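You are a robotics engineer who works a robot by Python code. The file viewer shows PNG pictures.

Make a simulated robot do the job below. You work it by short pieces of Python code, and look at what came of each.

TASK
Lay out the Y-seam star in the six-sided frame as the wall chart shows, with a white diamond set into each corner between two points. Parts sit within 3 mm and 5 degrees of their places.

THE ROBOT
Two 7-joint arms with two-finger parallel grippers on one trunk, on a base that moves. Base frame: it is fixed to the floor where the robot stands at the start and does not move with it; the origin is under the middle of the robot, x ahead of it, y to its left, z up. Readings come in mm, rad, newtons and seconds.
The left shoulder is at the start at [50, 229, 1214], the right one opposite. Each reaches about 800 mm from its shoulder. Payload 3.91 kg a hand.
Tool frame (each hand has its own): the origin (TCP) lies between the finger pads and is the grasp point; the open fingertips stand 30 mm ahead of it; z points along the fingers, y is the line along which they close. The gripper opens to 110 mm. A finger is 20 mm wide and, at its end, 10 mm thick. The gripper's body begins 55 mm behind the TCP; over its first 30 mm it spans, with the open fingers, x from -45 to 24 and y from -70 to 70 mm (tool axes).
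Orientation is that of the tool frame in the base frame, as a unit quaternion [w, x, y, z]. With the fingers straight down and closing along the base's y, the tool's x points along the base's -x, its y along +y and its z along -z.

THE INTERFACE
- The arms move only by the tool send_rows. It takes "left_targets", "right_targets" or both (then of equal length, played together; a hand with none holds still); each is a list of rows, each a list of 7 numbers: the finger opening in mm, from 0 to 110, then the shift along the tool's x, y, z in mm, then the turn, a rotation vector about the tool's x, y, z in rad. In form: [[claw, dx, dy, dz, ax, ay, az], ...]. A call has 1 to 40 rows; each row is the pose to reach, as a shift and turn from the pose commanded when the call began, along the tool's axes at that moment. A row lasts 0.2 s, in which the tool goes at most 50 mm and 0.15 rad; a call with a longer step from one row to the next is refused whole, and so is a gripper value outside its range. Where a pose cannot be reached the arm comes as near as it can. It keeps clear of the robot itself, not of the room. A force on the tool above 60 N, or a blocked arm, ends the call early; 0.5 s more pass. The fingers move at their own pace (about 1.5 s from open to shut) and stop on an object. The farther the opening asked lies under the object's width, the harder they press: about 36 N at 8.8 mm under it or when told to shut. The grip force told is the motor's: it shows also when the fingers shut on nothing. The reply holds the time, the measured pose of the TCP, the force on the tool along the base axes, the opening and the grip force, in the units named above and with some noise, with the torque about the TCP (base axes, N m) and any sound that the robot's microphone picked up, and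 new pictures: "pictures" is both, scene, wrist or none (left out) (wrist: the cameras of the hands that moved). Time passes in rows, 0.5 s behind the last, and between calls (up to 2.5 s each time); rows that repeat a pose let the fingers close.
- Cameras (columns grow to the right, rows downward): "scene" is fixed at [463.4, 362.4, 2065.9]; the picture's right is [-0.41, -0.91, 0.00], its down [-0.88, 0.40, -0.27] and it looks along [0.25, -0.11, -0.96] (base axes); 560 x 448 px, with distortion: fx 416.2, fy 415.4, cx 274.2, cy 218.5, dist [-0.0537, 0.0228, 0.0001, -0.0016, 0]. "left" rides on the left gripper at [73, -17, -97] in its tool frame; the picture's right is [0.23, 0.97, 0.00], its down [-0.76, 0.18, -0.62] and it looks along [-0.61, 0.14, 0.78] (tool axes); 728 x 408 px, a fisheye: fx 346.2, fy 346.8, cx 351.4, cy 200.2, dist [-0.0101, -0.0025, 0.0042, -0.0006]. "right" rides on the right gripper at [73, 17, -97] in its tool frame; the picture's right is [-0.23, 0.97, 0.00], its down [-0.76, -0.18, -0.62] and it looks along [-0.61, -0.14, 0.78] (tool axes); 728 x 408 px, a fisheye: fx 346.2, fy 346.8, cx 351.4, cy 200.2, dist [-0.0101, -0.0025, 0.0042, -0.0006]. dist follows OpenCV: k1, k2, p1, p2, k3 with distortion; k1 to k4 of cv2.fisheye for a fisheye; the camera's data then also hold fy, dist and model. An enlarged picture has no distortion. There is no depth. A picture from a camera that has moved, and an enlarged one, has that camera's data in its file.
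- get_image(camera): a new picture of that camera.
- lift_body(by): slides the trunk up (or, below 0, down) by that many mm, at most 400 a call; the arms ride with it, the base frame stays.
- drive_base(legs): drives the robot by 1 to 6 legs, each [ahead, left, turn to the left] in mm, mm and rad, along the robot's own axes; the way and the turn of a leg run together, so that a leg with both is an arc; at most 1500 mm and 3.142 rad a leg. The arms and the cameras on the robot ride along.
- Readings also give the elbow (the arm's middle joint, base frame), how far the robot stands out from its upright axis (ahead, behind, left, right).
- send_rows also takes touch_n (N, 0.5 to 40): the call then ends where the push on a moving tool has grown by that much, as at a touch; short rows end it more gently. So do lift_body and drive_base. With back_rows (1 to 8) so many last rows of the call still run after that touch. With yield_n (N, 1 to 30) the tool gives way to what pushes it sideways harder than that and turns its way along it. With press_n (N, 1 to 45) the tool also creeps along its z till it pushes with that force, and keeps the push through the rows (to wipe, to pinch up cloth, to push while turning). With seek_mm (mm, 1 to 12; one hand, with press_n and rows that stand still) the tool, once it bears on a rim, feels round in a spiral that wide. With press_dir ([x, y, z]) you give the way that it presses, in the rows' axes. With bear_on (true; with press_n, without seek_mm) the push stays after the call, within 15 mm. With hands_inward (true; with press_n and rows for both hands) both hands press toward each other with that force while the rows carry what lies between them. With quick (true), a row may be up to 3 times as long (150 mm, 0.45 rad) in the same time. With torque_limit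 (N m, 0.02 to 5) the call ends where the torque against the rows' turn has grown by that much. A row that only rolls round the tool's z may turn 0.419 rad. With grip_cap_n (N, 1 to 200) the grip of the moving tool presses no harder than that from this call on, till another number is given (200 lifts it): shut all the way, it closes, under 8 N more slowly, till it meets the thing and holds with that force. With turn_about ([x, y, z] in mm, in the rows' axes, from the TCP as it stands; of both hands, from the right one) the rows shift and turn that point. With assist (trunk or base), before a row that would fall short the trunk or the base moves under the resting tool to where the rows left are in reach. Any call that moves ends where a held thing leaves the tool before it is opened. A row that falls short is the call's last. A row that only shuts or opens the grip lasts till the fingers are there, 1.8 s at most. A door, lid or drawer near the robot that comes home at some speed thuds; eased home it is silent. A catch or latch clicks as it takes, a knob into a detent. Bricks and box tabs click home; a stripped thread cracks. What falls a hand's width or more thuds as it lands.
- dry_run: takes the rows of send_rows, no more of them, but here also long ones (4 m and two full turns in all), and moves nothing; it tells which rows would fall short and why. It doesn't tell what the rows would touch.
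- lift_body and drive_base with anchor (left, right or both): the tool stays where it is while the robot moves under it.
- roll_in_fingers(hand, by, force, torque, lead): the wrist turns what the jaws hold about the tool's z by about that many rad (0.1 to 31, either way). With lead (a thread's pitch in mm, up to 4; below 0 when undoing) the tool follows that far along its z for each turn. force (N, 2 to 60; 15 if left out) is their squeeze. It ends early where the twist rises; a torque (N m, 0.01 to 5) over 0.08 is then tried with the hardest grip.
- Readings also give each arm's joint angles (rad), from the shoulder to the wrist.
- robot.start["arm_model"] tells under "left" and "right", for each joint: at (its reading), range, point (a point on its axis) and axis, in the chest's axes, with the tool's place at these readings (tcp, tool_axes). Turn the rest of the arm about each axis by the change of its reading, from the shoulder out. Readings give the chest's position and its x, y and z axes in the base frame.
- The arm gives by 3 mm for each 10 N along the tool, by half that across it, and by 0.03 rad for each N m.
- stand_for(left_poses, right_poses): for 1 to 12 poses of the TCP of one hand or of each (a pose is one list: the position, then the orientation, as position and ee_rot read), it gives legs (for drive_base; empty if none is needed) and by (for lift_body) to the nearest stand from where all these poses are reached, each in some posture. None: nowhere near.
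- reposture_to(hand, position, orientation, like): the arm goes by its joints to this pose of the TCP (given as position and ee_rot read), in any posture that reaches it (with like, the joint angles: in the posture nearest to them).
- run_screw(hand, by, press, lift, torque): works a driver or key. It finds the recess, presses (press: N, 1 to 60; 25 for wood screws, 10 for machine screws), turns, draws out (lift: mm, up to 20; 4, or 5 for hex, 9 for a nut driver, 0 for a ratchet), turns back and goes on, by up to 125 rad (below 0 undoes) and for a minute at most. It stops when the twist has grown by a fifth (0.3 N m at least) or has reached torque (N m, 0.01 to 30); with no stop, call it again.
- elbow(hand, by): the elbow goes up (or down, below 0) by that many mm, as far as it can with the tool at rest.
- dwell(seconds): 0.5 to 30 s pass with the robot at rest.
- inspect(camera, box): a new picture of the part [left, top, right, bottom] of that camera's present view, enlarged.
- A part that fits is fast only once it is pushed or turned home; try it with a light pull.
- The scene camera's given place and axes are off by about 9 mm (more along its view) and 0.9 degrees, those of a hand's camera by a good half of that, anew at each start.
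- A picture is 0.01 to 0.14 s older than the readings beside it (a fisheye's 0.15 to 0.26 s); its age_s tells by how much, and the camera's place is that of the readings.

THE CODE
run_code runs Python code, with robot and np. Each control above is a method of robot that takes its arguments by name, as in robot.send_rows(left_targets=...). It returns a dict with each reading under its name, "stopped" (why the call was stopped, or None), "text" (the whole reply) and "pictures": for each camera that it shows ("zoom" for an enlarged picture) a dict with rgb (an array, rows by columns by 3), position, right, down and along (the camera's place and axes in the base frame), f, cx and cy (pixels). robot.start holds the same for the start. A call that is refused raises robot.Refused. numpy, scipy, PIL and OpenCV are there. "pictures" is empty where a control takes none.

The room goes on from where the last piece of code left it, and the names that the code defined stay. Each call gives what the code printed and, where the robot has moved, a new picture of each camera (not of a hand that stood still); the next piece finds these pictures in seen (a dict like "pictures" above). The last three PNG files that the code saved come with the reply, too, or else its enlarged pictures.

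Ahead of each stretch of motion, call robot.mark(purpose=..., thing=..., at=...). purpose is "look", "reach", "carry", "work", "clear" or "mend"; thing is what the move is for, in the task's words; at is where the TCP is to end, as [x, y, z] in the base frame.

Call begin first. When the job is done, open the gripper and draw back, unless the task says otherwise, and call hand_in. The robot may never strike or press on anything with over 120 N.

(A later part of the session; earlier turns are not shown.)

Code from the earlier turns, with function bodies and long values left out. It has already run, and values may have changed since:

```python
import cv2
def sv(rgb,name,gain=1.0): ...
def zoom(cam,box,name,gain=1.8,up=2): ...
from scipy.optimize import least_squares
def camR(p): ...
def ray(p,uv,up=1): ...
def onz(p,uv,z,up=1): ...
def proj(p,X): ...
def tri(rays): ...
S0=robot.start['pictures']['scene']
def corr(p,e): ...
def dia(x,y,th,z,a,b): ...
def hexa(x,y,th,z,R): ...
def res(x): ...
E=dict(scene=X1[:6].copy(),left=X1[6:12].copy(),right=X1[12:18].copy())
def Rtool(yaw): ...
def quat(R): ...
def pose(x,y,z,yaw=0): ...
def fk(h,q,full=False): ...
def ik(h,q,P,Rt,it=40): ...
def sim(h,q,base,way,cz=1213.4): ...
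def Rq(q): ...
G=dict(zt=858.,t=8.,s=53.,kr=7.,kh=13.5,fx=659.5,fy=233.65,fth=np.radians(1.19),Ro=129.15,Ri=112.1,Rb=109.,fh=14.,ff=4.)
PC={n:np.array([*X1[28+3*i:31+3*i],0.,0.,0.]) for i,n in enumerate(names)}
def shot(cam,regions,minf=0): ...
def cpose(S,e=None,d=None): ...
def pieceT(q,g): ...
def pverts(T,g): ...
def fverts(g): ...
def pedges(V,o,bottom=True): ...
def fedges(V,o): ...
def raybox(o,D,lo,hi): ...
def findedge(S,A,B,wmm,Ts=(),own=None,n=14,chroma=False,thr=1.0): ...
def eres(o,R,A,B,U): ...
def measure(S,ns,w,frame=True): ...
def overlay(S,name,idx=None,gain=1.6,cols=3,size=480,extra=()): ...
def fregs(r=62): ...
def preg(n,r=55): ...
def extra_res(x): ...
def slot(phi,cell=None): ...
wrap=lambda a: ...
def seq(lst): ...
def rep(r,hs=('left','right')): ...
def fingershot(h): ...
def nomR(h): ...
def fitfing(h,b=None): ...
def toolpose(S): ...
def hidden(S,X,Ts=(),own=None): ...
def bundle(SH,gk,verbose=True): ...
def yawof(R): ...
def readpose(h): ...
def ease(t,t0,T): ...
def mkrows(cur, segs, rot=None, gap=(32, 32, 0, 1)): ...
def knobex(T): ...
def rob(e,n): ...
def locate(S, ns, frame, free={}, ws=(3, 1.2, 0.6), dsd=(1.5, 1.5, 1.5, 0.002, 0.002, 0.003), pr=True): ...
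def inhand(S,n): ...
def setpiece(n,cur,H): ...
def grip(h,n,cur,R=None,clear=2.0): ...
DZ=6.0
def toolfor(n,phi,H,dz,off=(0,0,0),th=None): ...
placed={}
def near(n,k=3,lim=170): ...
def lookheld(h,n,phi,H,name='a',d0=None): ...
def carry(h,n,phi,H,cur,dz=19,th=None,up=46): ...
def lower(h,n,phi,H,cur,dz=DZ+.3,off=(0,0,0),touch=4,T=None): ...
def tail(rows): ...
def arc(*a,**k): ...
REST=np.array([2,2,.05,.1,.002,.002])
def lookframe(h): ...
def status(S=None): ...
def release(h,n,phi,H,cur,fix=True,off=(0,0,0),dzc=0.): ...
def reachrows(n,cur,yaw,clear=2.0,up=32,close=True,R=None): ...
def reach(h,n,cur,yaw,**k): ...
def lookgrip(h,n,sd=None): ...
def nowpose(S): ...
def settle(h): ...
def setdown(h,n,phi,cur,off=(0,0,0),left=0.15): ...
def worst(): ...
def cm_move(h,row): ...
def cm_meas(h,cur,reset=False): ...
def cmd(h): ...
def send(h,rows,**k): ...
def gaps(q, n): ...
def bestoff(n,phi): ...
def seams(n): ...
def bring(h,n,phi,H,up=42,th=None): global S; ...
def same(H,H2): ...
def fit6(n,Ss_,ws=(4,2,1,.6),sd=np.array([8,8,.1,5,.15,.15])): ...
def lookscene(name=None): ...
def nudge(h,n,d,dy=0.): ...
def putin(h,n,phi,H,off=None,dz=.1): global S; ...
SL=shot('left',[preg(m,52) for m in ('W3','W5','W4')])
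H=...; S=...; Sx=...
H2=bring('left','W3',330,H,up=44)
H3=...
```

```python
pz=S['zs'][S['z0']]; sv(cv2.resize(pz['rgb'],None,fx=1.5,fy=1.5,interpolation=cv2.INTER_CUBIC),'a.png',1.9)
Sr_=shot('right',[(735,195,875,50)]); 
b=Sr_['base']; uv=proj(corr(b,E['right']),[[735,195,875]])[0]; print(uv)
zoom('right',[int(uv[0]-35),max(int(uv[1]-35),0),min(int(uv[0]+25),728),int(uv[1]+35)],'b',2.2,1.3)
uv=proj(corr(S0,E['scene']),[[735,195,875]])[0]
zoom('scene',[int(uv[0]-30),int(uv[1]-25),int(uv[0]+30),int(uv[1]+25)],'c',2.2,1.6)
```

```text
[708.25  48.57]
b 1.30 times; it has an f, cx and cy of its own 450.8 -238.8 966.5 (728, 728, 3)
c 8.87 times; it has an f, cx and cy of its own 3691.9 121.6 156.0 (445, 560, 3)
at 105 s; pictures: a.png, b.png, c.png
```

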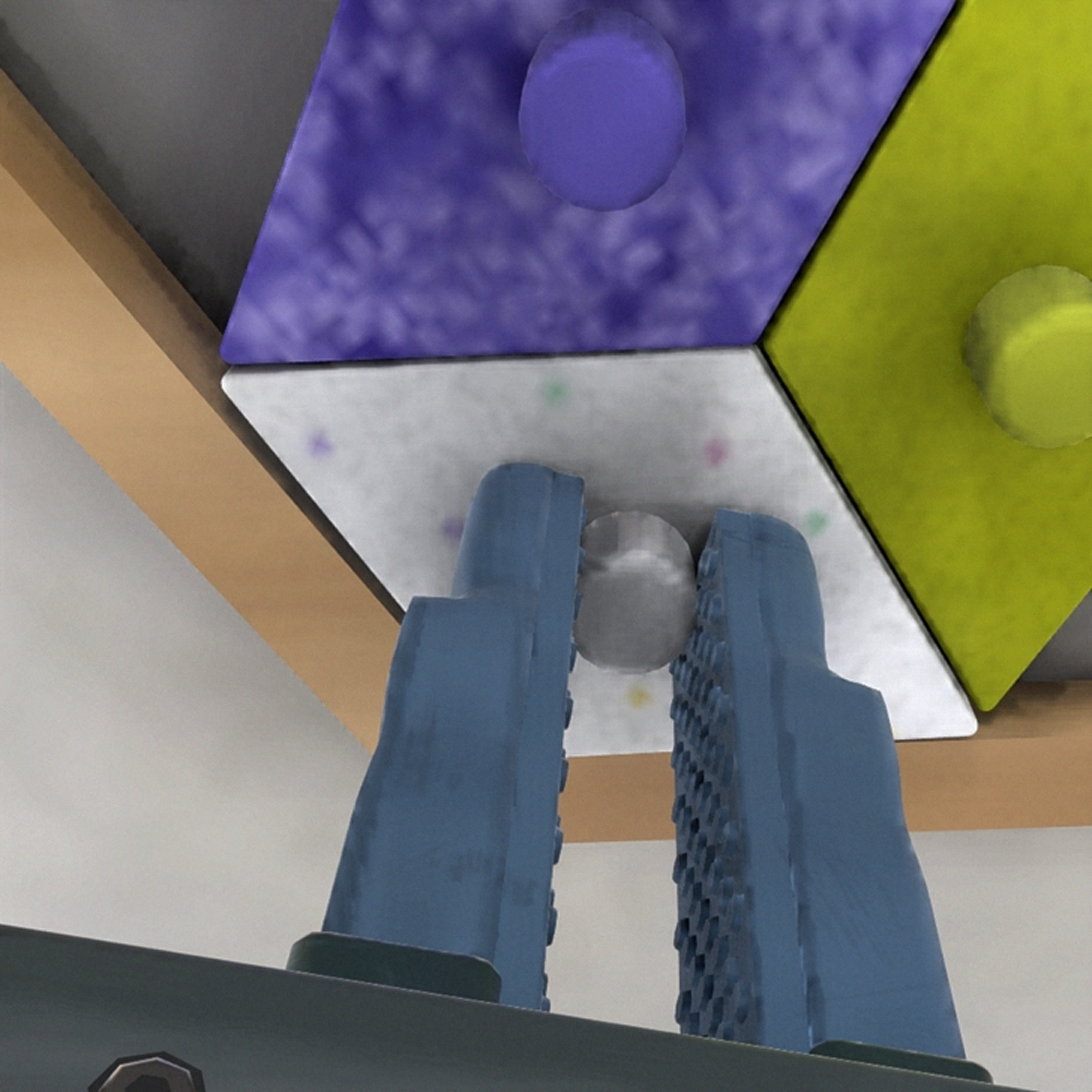

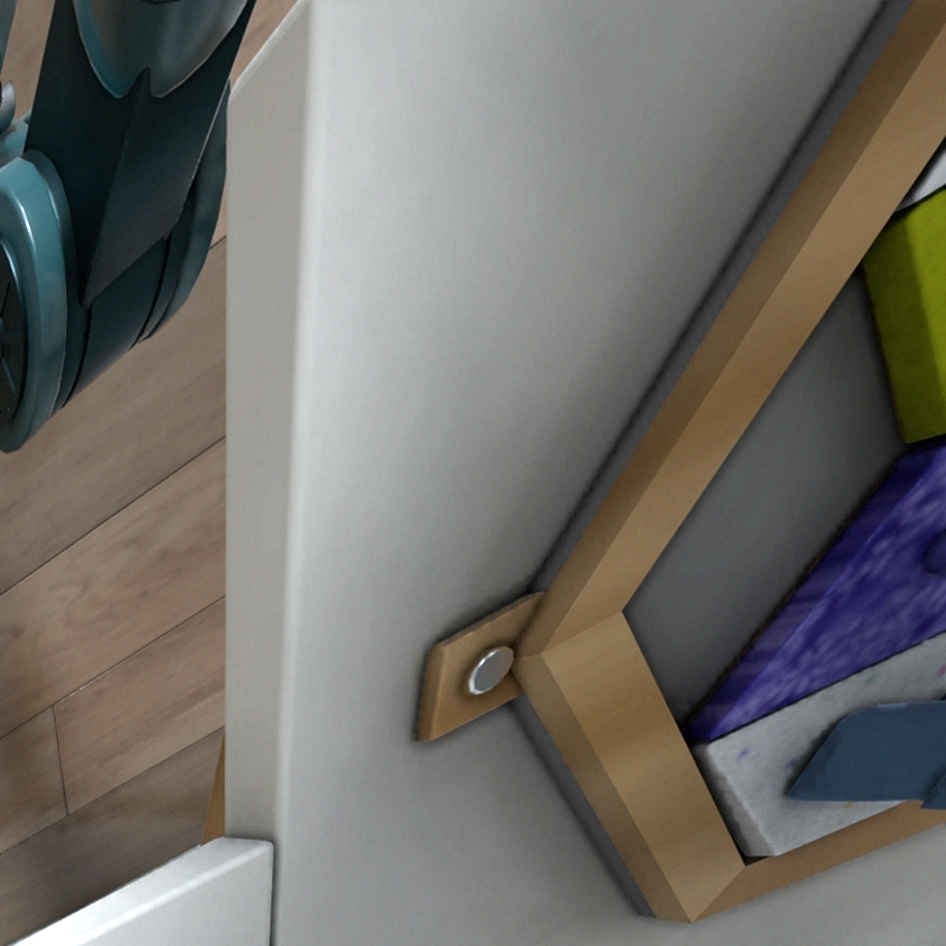

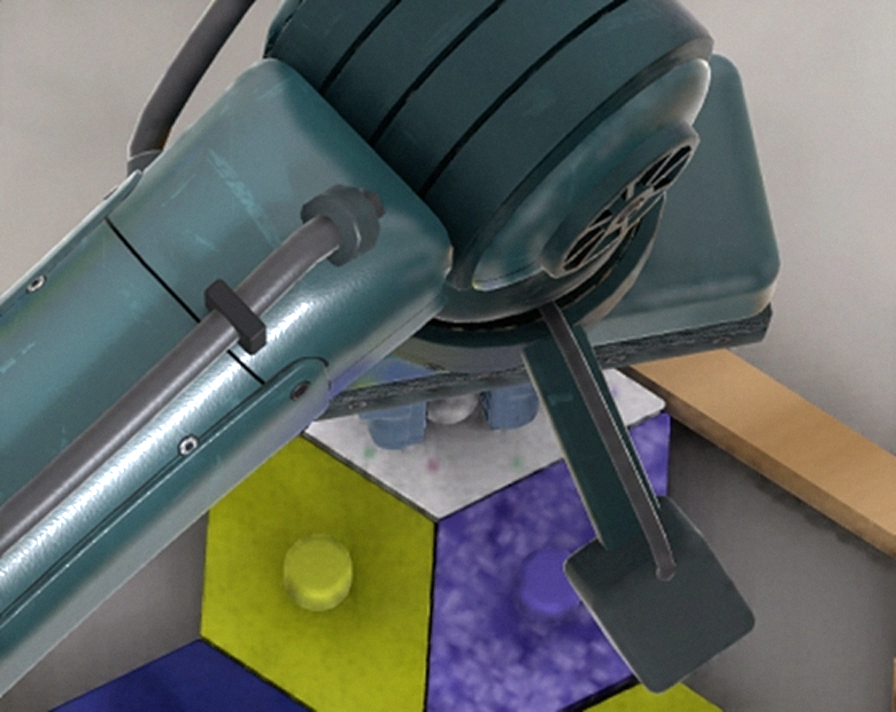

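```python
def fittop(S,n,ws=(1.5,.8,.5),sd=np.array([2,2,.03,2,.15,.15])):
    o,R=cpose(S); q0=PC[n].copy(); q=q0.copy()
    for w in ws:
        T=pieceT(q,G); V=pverts(T,G); ob=[(i,(i+1)%4,findedge(S,V[i],V[(i+1)%4],w,[T],T,n=24)) for i in range(4)]; ob=[a for a in ob if len(a[2])>1]
        def f(x):
            V=pverts(pieceT(x,G),G); return np.concatenate([rob(eres(o,R,V[i],V[j],U)/.25,len(U)) for i,j,U in ob]+[(x-q0)/sd])
        q=least_squares(f,q,x_scale='jac').x
    return q,ob
pc=corr(pz,E['left']+S['d'])
# edge points read from the enlarged picture (top edges)
pts={'near':[(300,368),(700,351)],'right':[(790,407),(960,692)],'far':[(950,738),(590,756)],'left':[(240,410),(390,595)]}
V=pverts(pieceT(PC['W3'],G),G); o=pc['position']; ob=[]
for k,uvs in pts.items():
    D=np.array([ray(pc,uv,1.5)[1] for uv in uvs]); i=np.argmin([np.abs(eres(o,np.eye(3),V[i],V[(i+1)%4],D)).max() for i in range(4)]); ob.append((i,D))
f=lambda x:np.concatenate([eres(o,np.eye(3),*pverts(pieceT(x,dict(G,s=53.5)),dict(G,s=53.5))[[i,(i+1)%4]],D)/.15 for i,D in ob]+[[(x[3]-8.4)/.5]])
s_=least_squares(f,PC['W3']); q=s_.x; print(q[:2]-slot(330)[:2],wrap(np.degrees(q[2])-slot(330)[2]),q[3],np.degrees(q[4:]),s_.fun)
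PC['W3']=q.copy(); locate(S,list(placed)+['W3'],True,{'P2':REST,'L1':REST},ws=(1,.5)); status(S)
overlay(S,'a',idx=[S['z0']],size=800,gain=1.8,extra=knobex(pieceT(q,G)))
```

```text
[-0.59  0.68] 0.43489988001340407 9.455758557031723 [-1.27 -5.69] [-1.19  1.02 -0.65 -0.97 -0.5   0.25 -0.59 -1.17  2.11]
 locate cost 13.6 edges 27 d [-0.03 -0.64  0.78] [-0.16  0.02 -0.04]
 tool [731.34 199.71 907.06] yaw -14.28 lean [-0.03  0.34] minus reading [-0.06 -0.19 -0.94]
  P2 [685.17 198.45] th 121.21 dz 6.03 tilt [ 0.   -0.01] sd [0.1 0.1] [3, 14, 14, 14]
  L1 [707.52 240.44] th 1.31 dz 6.02 tilt [-0. -0.] sd [0.14 0.1 ] [14, 14, 14]
   L1 0 err [0.28 0.53] ang 0.04 dz 6.02 [14, 14, 14]
   N1 180 err [0.31 0.12] ang -0.66 dz 6.00 [6]
   P1 120 err [0.1  0.19] ang -0.21 dz 6.02 [14, 5]
   N2 60 err [ 0.06 -0.33] ang 0.08 dz 6.00 [14, 14, 14]
   L2 240 err [-0.18  0.36] ang -0.04 dz 6.00 [6, 8, 14]
   P2 300 err [0.9  0.44] ang -0.05 dz 6.03 [3, 14, 14, 14]
   W6 210 err [ 0.15 -0.15] ang -0.48 dz 5.98 []
at 105 s; pictures: a.png
```

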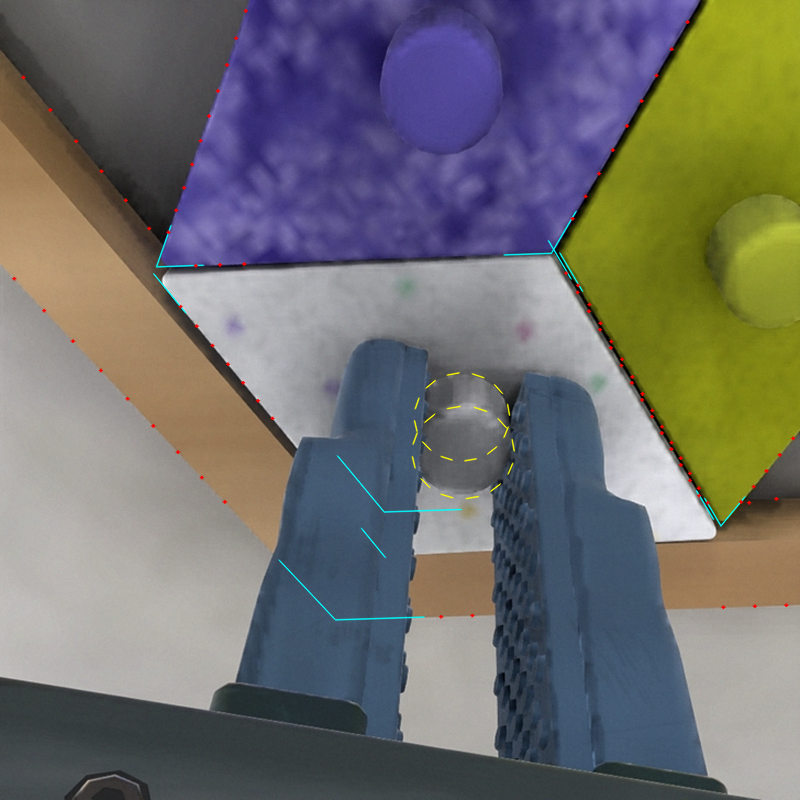

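```python
cur=cmd('left'); d=np.array([-.5,0,-2.6])
rows=mkrows(cur,[(0,.4,[d[0],d[1],0]),(0,.8,[0,0,d[2]])],None,(0,0,0,1))
robot.mark(purpose='mend',thing='white diamond',at=[float(v) for v in cur[0]+d])
r=send('left',rows,touch_n=10); settle('left')
S,H3=lookheld('left','W3',330,H2); cm_meas('left',toolpose(S)); seams('W3')
overlay(S,'a',idx=[S['z0']],size=900,gain=1.8,extra=knobex(pieceT(PC['W3'],G)))
zoom('right',[673,13,728,83],'b',2.2,1.3)
```

```text
t 106.3 stopped None base [347.9, 64.7, -0.003] out [432.0, 295.0, 472.0, 562.0] chest [345.1, 67.2, 1213.4]
  left [731.3, 199.8, 907.8] yaw -14.36 lean [-0.06  0.47] F [-0.8, 2.1, 6.7] gap 12.5 17.4 q [1.103, 0.686, -1.41, 1.981, 1.185, -1.588, 1.011] el [622.8, 477.9, 1101.1]
   left joints allow a turn about the tool's z of [4.014, -2.269]
 settled [730.3, 199.0, 906.8] mean F [0.01, 0.37, 3.76] torque [-0.02, 0.01, 0.02]
 locate cost 15.7 edges 27 d [ 0.69 -0.11 -0.34] [-0.13  0.02 -0.02]
 tool [731.65 199.62 905.12] yaw -14.28 lean [0.01 0.33] minus reading [ 1.35  0.62 -1.68]
  W3 [732.61 199.15] th 60.98 dz 6.49 tilt [ 0.27 -0.08] sd [0.3 0.2] [14, 7, 3]
  in hand [-1.09 -0.4  31.74] ang 104.75 tilt [0.08 0.04]
 ERR to slot [0.56 0.08] ang -0.29 above rest 0.49
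  innov [ 0.77 -0.07  0.7 ] [-0.   -0.07  0.03] K 0.51
 seams now [('L1', 1.92, 1.64), ('P2', 0.88, 0.68), ('F', 0.56, 0.31), ('F', 0.08, -0.17)]
b 1.30 times; it has an f, cx and cy of its own 450.8 -238.8 966.5 (728, 728, 3)
at 107 s; pictures: scene, a.png, b.png
```

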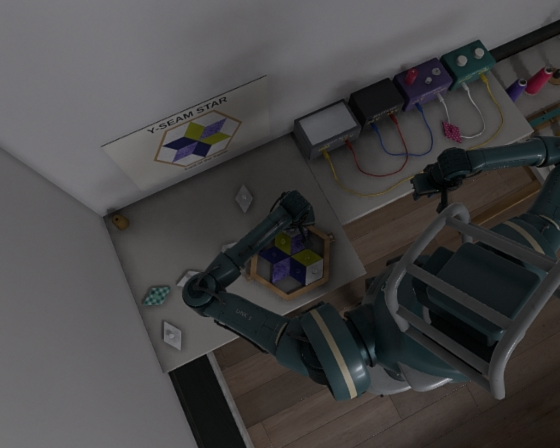

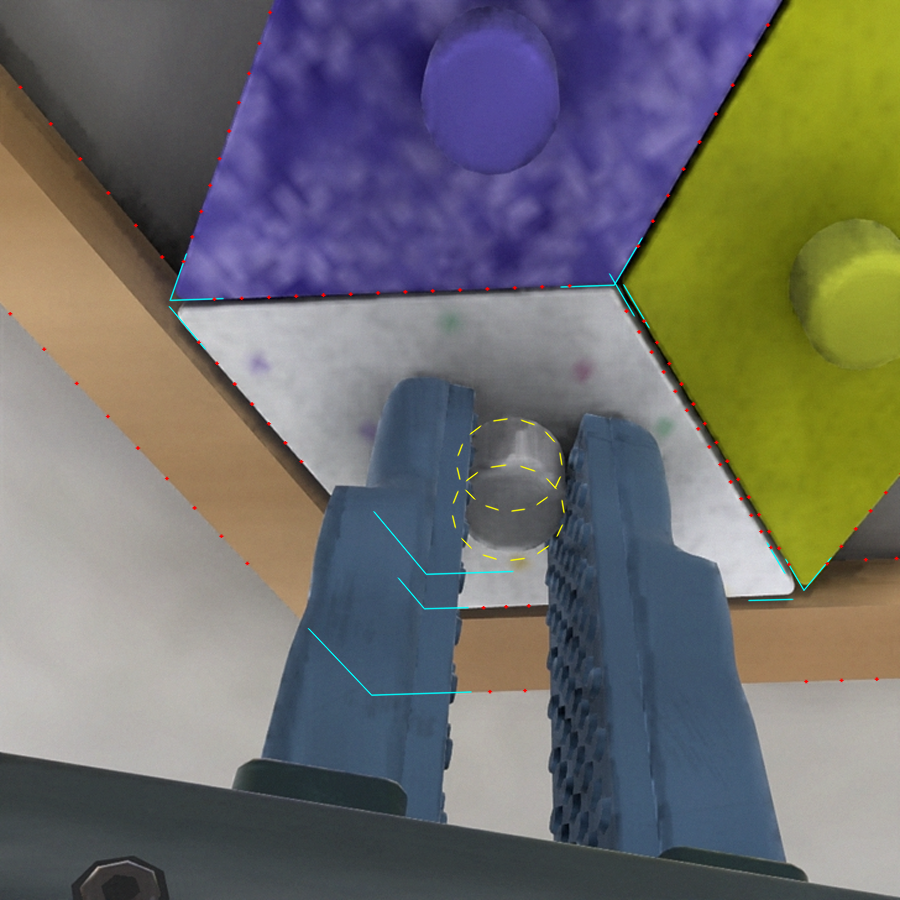

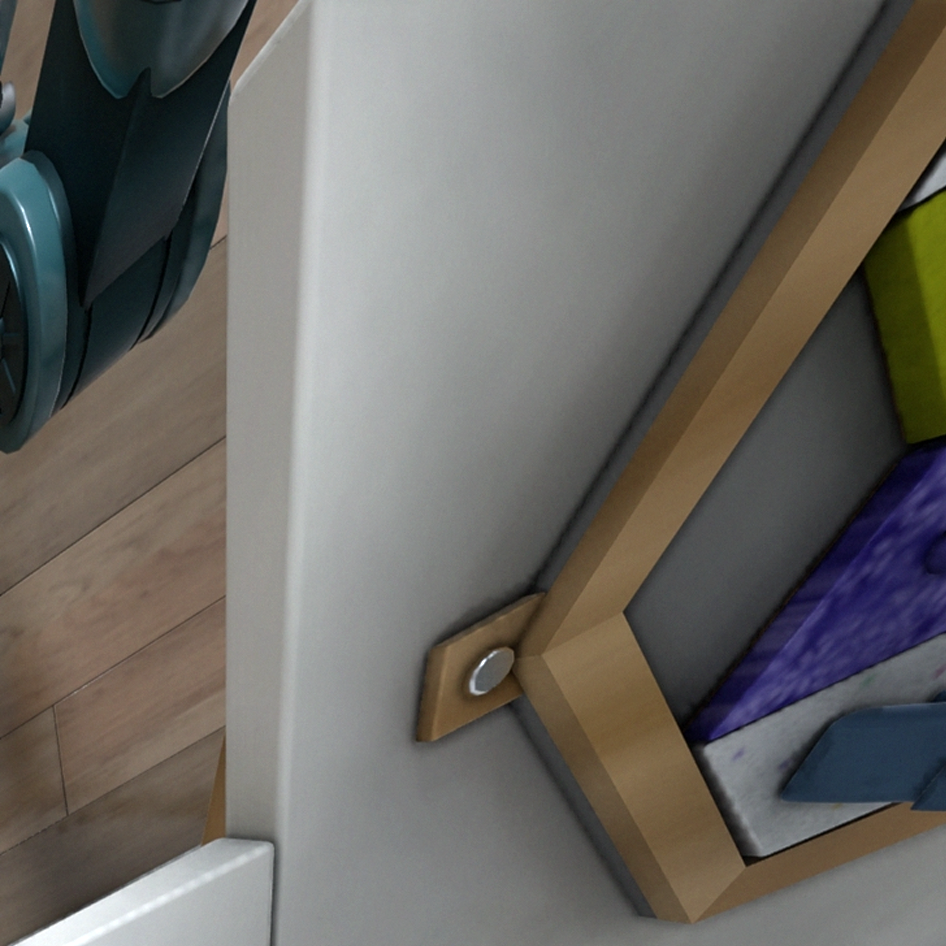

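```python
r=release('left','W3',330,H3,toolpose(S),fix=False)
S=lookframe('left')
def flat(S,n):
    q,ob=fittop(S,n,ws=(.7,.4),sd=np.array([2,2,.03,1.5,.1,.1])); print(' top fit',n,q[:2]-slot(placed[n])[:2],'dz %.2f'%q[3],'tilt',np.degrees(q[4:]),[len(o[2]) for o in ob])
flat(S,'W3')
def topex(n):
    V=pverts(pieceT(PC[n],G),G); return [(V[i]+(V[(i+1)%4]-V[i])*a,V[i]+(V[(i+1)%4]-V[i])*(a+.07)) for i in range(4) for a in np.arange(0,1,.155)]
def zi(S,n): return min([i for i in range(len(S['zs'])) if S['zs'][i]['f']>600],key=lambda i:np.linalg.norm(proj(S['zs'][i],pieceT(PC[n],G)[0])[0]-364))
S['obs']=[]; overlay(S,'a',idx=[zi(S,'W3')],size=1000,gain=1.8,extra=knobex(pieceT(PC['W3'],G))+topex('W3'))
zoom('right',[673,13,728,83],'b',2.2,1.3)
```

```text
t 107.6 stopped None base [347.9, 64.7, -0.003] out [432.0, 295.0, 473.0, 561.0] chest [346.7, 68.4, 1212.1]
  left [730.6, 200.3, 904.8] yaw -14.25 lean [-0.07  0.36] F [-0.4, 0.7, -0.1] gap 29.7 0.0 q [1.098, 0.688, -1.414, 1.979, 1.182, -1.583, 1.009] el [621.3, 480.3, 1097.9]
   left_mean force [0.38, 0.07, 1.11]
   right_mean force [-0.15, -0.13, 0.01]
   left joints allow a turn about the tool's z of [4.014, -2.269]
   L1 0 err [0.33 0.45] ang 0.03 dz 6.02 [13, 14, 5]
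   N1 180 err [0.35 0.2 ] ang -0.54 dz 6.01 [6]
   P1 120 err [0.26 0.11] ang -0.13 dz 5.99 [14, 5]
   N2 60 err [ 0.24 -0.16] ang 0.15 dz 6.03 [14, 14, 14]
   L2 240 err [-0.18  0.24] ang -0.00 dz 6.01 [6, 8, 14]
   P2 300 err [0.89 0.4 ] ang -0.07 dz 6.01 [14, 14, 14, 14]
   W6 210 err [ 0.15 -0.15] ang -0.48 dz 6.00 []
   W3 330 err [ 0.46 -0.05] ang 0.35 dz 6.00 [6, 6]
 top fit W3 [ 0.38 -0.06] dz 6.06 tilt [-0.04 -0.11] [8, 24, 11, 11]
b 1.30 times; it has an f, cx and cy of its own 450.8 -238.8 966.5 (728, 728, 3)
at 108 s; pictures: scene, left, a.png, b.png
```

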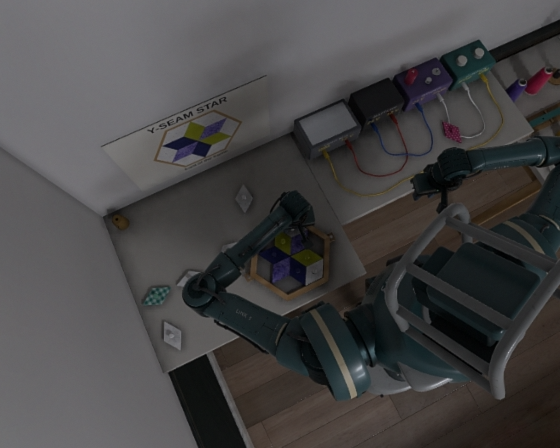

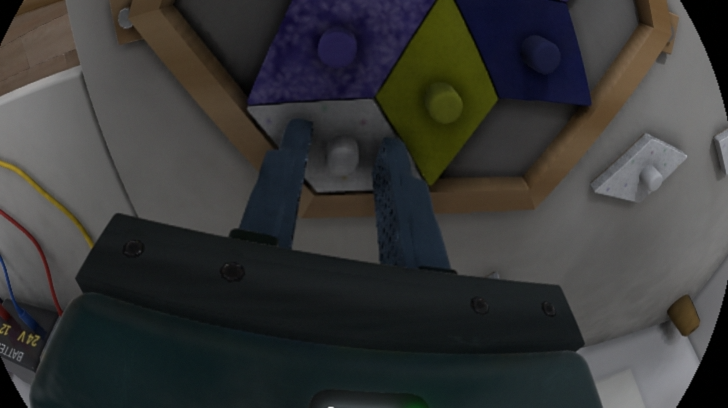

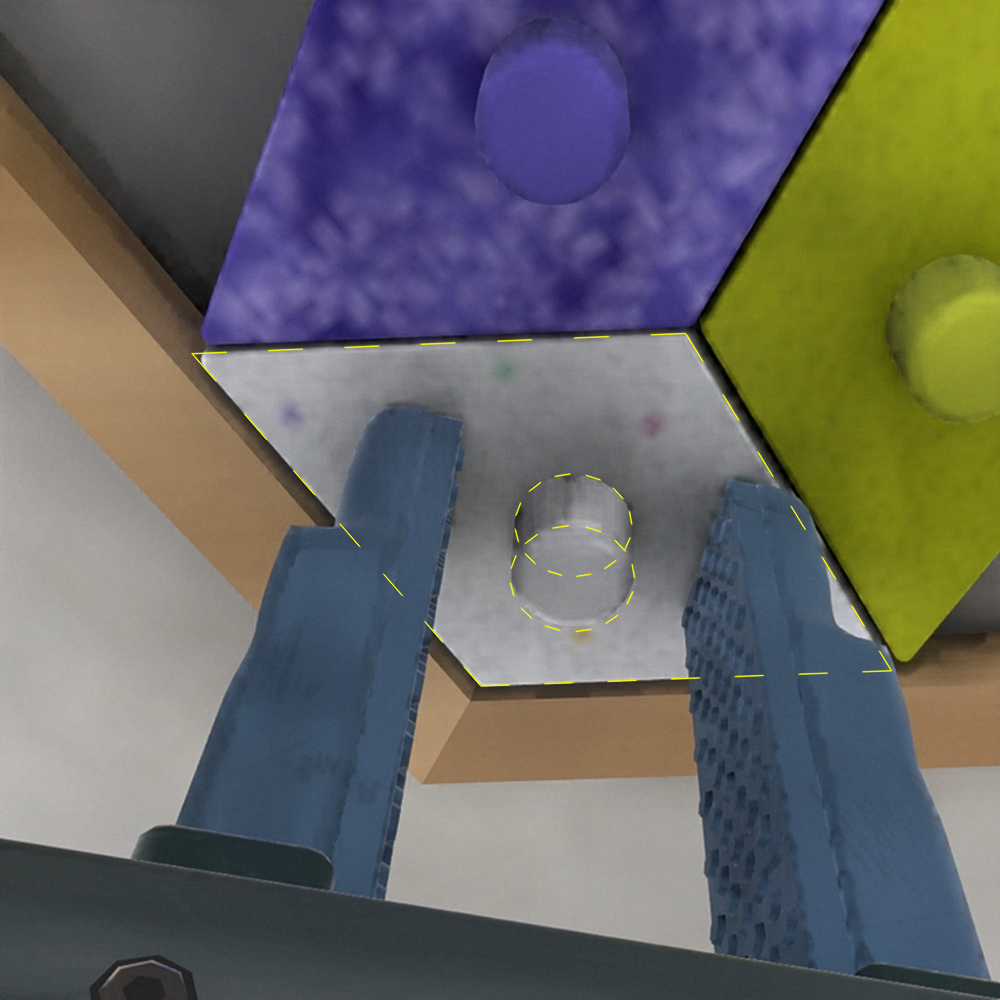

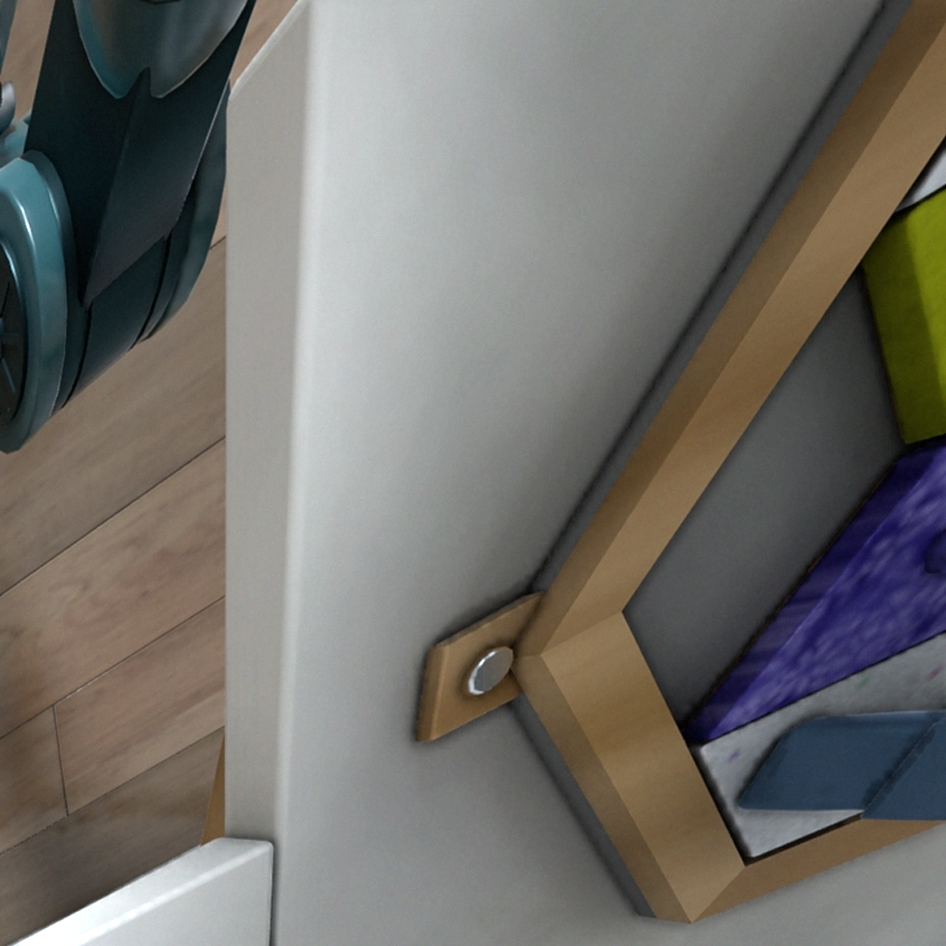

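```python
def bestoff(n,phi):
    s=slot(phi)
    def f(x):
        g=gaps(np.r_[s[:2]+x[:2],np.radians(s[2]+x[2])],n)
        return np.r_[[v-.9 for m,*vv in g for v in vv],x*.1]
    x=least_squares(f,np.zeros(3)).x; print(' off',x,'seams',[(m,round(float(a),2),round(float(b),2)) for m,a,b in gaps(np.r_[s[:2]+x[:2],np.radians(s[2]+x[2])],n)]); return x
cm_meas('left',toolpose(S))
def doone(n,phi,yaw,up=44):
    global S,H,H2,H3,Sx
    H3=None
    r=reach('left',n,cmd('left'),yaw,clear=2.2)
    if not r or r['stopped'] or not 11<r['left_finger_gap']<14: return
    S,H=lookgrip('left',n); cm_meas('left',toolpose(S)); overlay(S,'c',idx=[zi(S,n)],size=500,gain=1.5)
    if np.linalg.norm(H[0]-[0,0,32])>2.8: return
    H2=bring('left',n,phi,H,up=up)
    if same(H,H2): H3=putin('left',n,phi,H2); overlay(S,'b',idx=[zi(S,n)],size=800,gain=1.6,extra=knobex(pieceT(PC[n],G))+topex(n))
doone('W5',270,-25)
```

```text
innov [ 0.29  0.05 -1.02] [-0.03  0.04 -0.01] K 0.36
aim [881.24 289.81 899.09] 14 rows
every row is in reach
t 111.5 stopped None base [347.9, 64.7, -0.003] out [582.0, 295.0, 467.0, 562.0] chest [346.7, 68.4, 1211.9]
  left [878.8, 289.7, 898.7] yaw -25.18 lean [-0.16 -0.2 ] F [0.4, -0.1, -0.6] gap 12.6 18.3 q [1.19, 0.641, -1.36, 1.361, 1.279, -1.487, 0.257] el [637.9, 468.3, 1120.5]
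   left joints allow a turn about the tool's z of [3.142, -2.793]
 before [881.24 289.81] 159.27
 locate cost 1.0 edges 5 d [0.53 0.34 1.28] [-0.02 -0.02  0.06]
 tool [880.82 289.66 897.74] yaw -25.20 lean [-0.07 -0.06] minus reading [ 2.02 -0.04 -0.96]
  W5 [881.04 289.32] th 159.10 dz 0.01 tilt [ 0. -0.] sd [0.35 1.22] [4, 14, 14]
  in hand [-0.36 -0.17 30.85] ang 175.70 tilt [ 0.04 -0.08]
  innov [-0.42 -0.15 -1.34] [-0.06  0.07 -0.2 ] K 0.39
aim [660.97 156.34 915.74] yaw -3.04 15 rows
every row is in reach
t 114.7 stopped None base [347.9, 64.7, -0.003] out [361.0, 295.0, 448.0, 561.0] chest [346.7, 68.4, 1212.1]
  left [660.4, 156.7, 916.6] yaw -3.21 lean [ 0.11 -0.23] F [-0.8, -0.3, -0.2] gap 12.6 17.8 q [1.047, 0.597, -1.424, 2.183, 1.127, -1.681, 1.471] el [629.8, 455.1, 1082.0]
   left joints allow a turn about the tool's z of [4.538, -1.745]
 settled [660.4, 156.8, 916.7] mean F [-0.05, 0.14, -0.18] torque [0.0, 0.04, 0.01]
 locate cost 10.7 edges 31 d [ 0.65 -1.39  1.53] [-0.06  0.08 -0.  ]
 tool [661.27 156.5  915.94] yaw -3.13 lean [ 0.11 -0.18] minus reading [ 0.87 -0.3  -0.76]
  W5 [661.59 156.26] th 1.16 dz 18.25 tilt [-0.05 -0.39] sd [0.14 0.1 ] [4, 14, 14]
  in hand [-0.27 -0.13 30.81] ang 175.71 tilt [ 0.27 -0.14]
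 ERR to slot [0.29 0.16] ang -0.11 above rest 12.25
  innov [0.3  0.17 0.21] [-0.09 -0.16 -0.09] K 0.48
 off [0.22 0.65 0.1 ] seams [('P2', 1.17, 1.31), ('L2', 1.01, 1.1), ('F', 1.19, 1.28), ('F', 1.01, 1.1)]
aim [661.4  156.97 903.8 ] yaw -2.92 shift [  0.29   0.55 -12.04]
t 116.9 stopped None base [347.9, 64.7, -0.003] out [360.0, 295.0, 447.0, 561.0] chest [346.7, 68.4, 1212.1]
  left [660.6, 156.3, 904.7] yaw -3.09 lean [ 0.11 -0.23] F [-0.2, 0.4, 0.3] gap 12.7 17.6 q [1.028, 0.597, -1.442, 2.166, 1.098, -1.66, 1.459] el [624.4, 455.7, 1079.1]
   left joints allow a turn about the tool's z of [4.538, -1.745]
 settled [660.5, 156.4, 904.9] mean F [-0.24, 0.02, -0.25] torque [-0.02, 0.02, 0.02]
 locate cost 12.6 edges 29 d [-0.19 -0.95  0.95] [-0.04  0.03 -0.04]
 tool [661.78 156.55 904.37] yaw -3.14 lean [ 0.1  -0.18] minus reading [ 1.28  0.15 -0.53]
  W5 [661.68 156.03] th 1.81 dz 6.73 tilt [ 0.01 -0.62] sd [0.17 0.12] [4, 14, 14]
  in hand [ 0.14 -0.43 30.76] ang 175.05 tilt [ 0.5  -0.22]
 ERR to slot [ 0.38 -0.07] ang 0.55 above rest 0.73
  innov [ 0.38 -0.42  0.57] [-0.06 -0.38 -0.22] K 0.35
 seams now [('P2', 1.43, 1.95), ('L2', 1.63, 2.1), ('F', 0.35, 0.81), ('F', 0.23, 0.69)]
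at 117 s; pictures: scene, left, c.png, a.png, b.png
```

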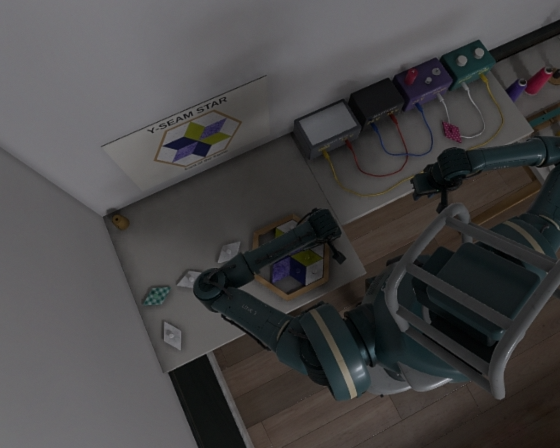

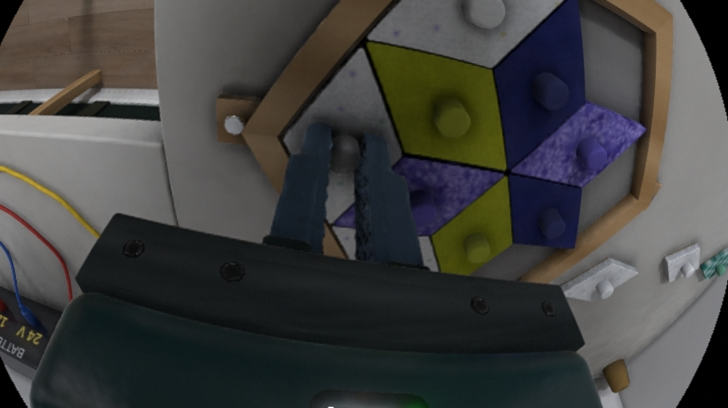

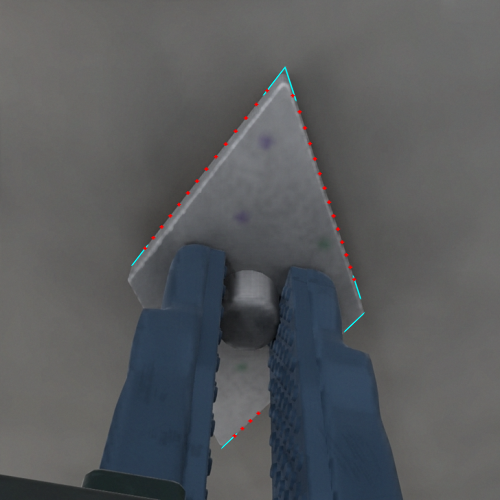

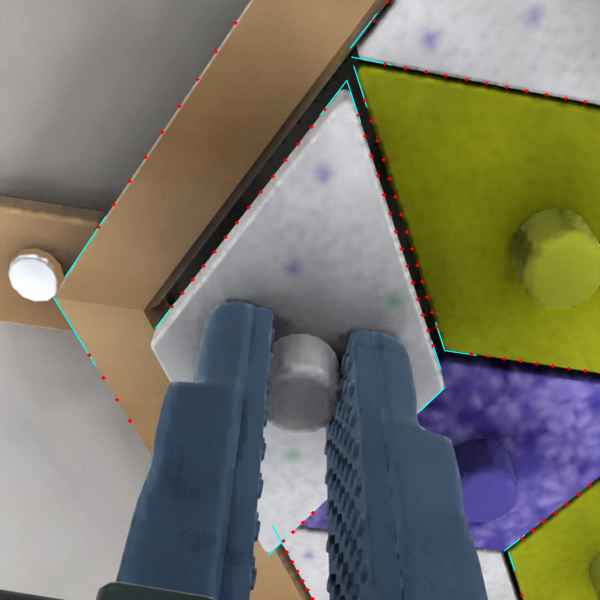

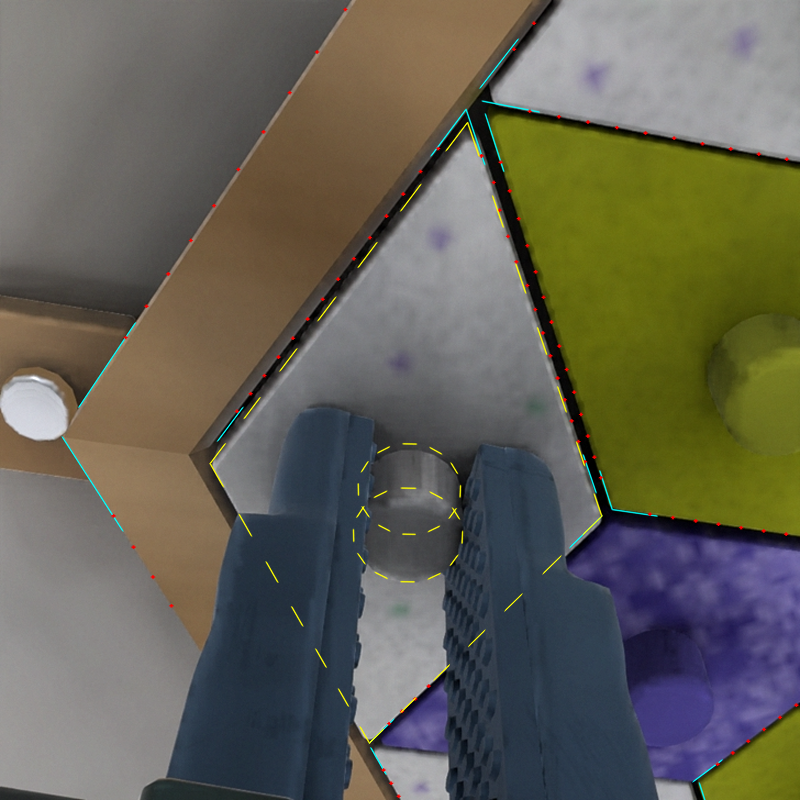

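```python
r=release('left','W5',270,H3,toolpose(S),fix=False)
S=lookframe('left'); flat(S,'W5')
if worst()<1.5: doone('W4',30,-10)
```

```text
t 118.0 stopped None base [347.9, 64.7, -0.003] out [361.0, 295.0, 447.0, 561.0] chest [346.7, 68.4, 1212.1]
  left [660.6, 156.6, 904.9] yaw -2.86 lean [-0.23 -0.11] F [1.0, -0.2, -0.1] gap 29.8 0.0 q [1.028, 0.597, -1.44, 2.162, 1.103, -1.663, 1.463] el [626.1, 456.0, 1073.1]
   left_mean force [0.1, -0.11, -0.11]
   right_mean force [-0.01, -0.14, 0.05]
   left joints allow a turn about the tool's z of [4.538, -1.745]
   L1 0 err [0.36 0.45] ang 0.03 dz 6.01 [5, 14]
   N1 180 err [0.37 0.17] ang -0.50 dz 5.99 [5, 14]
   P1 120 err [0.18 0.19] ang -0.15 dz 6.03 [14, 14, 12]
   N2 60 err [ 0.31 -0.12] ang 0.06 dz 6.03 [14, 14]
   L2 240 err [-0.27  0.24] ang -0.03 dz 6.00 [14, 12, 13]
   P2 300 err [0.93 0.46] ang -0.07 dz 6.02 [5, 10]
   W6 210 err [0.04 0.02] ang -0.34 dz 6.03 [14, 14, 14, 14]
   W3 330 err [ 0.45 -0.05] ang 0.35 dz 6.00 [5]
   W5 270 err [ 0.04 -0.08] ang -0.15 dz 6.01 [13, 12, 7]
 top fit W5 [0.46 0.46] dz 6.39 tilt [-0.6  -0.31] [14, 21, 19, 13]
aim [747.05 395.97 899.09] 16 rows
every row is in reach
t 122.4 stopped None base [347.9, 64.7, -0.003] out [448.0, 295.0, 575.0, 562.0] chest [345.9, 67.8, 1212.4]
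  left [744.9, 396.5, 898.9] yaw -9.98 lean [-0.01 -0.11] F [-0.4, 0.9, -0.1] gap 12.5 18.2 q [1.033, 1.19, -1.33, 1.915, 1.3, -1.389, 0.548] el [512.0, 578.8, 1150.3]
   left joints allow a turn about the tool's z of [3.491, -2.443]
 before [747.05 395.97] 109.61
 locate cost 8.9 edges 18 d [0.   0.54 0.78] [-0.02 -0.08  0.07]
 tool [746.42 396.35 897.96] yaw -10.02 lean [ 0.03 -0.16] minus reading [ 1.52 -0.15 -0.94]
  W4 [747.15 395.93] th 109.65 dz -0.01 tilt [ 0.04 -0.08] sd [0.12 0.12] [14, 14, 5, 7]
  in hand [-0.76 -0.21 31.08] ang 60.33 tilt [ 0.02 -0.2 ]
  innov [-0.63  0.38 -1.13] [-0.16 -0.03 -0.02] K 0.48
aim [729.47 282.12 915.96] yaw 1.59 10 rows
every row is in reach
t 124.8 stopped None base [347.9, 64.7, -0.003] out [431.0, 295.0, 533.0, 562.0] chest [346.6, 67.0, 1213.4]
  left [729.7, 282.3, 916.1] yaw 1.60 lean [-0.34 -0.23] F [0.1, -0.5, 0.6] gap 12.5 17.4 q [1.07, 0.946, -1.34, 2.049, 1.239, -1.539, 1.1] el [569.2, 538.3, 1124.0]
   left joints allow a turn about the tool's z of [4.189, -1.92]
 settled [729.6, 282.2, 916.1] mean F [0.07, -0.32, -0.33] torque [0.01, 0.03, 0.0]
 locate cost 11.6 edges 28 d [0.54 0.64 1.73] [0.   0.01 0.01]
 tool [730.07 281.7  915.18] yaw 1.56 lean [-0.28 -0.32] minus reading [ 0.47 -0.5  -0.92]
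  W4 [730.59 281.35] th 121.22 dz 17.40 tilt [-0.06  0.07] sd [0.12 0.12] [14, 14, 5, 7]
  in hand [-0.67 -0.2  30.89] ang 60.34 tilt [ 0.22 -0.26]
 ERR to slot [ 0.37 -0.47] ang -0.05 above rest 11.40
  innov [ 0.6  -0.42 -0.78] [-0.12  0.26 -0.03] K 0.38
 off [-0.15  0.07  0.09] seams [('N2', 0.7, 0.72), ('L1', 0.59, 0.64), ('F', 0.67, 0.75), ('F', 0.58, 0.65)]
aim [729.51 282.21 903.88] yaw 1.69 shift [ -0.19   0.25 -11.78]
t 126.9 stopped None base [347.9, 64.7, -0.003] out [429.0, 295.0, 533.0, 562.0] chest [346.6, 67.0, 1213.4]
  left [727.8, 282.8, 906.1] yaw 1.60 lean [-0.34 -0.23] F [-0.2, 0.3, 0.4] gap 12.5 17.8 q [1.047, 0.944, -1.351, 2.04, 1.215, -1.517, 1.098] el [567.8, 539.7, 1116.7]
   left joints allow a turn about the tool's z of [4.189, -1.92]
 settled [727.8, 282.7, 906.1] mean F [-0.02, -0.26, 0.24] torque [0.02, 0.0, -0.03]
 locate cost 22.0 edges 27 d [ 0.99 -0.46  1.19] [-0.06  0.04 -0.04]
 tool [728.69 282.24 903.97] yaw 1.55 lean [-0.22 -0.37] minus reading [ 0.89 -0.46 -2.13]
  W4 [729.27 281.9 ] th 121.21 dz 6.21 tilt [-0.14  0.  ] sd [0.29 0.26] [5, 7]
  in hand [-0.69 -0.15 30.88] ang 60.34 tilt [ 0.23 -0.22]
 ERR to slot [-0.96  0.09] ang -0.05 above rest 0.21
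  innov [-0.82  0.03  0.09] [-0.11  0.02 -0.14] K 0.30
 seams now [('N2', -0.02, -0.11), ('L1', 0.24, 0.17), ('F', 1.58, 1.53), ('F', 0.98, 0.94)]
at 127 s; pictures: scene, left, c.png, a.png, b.png
```

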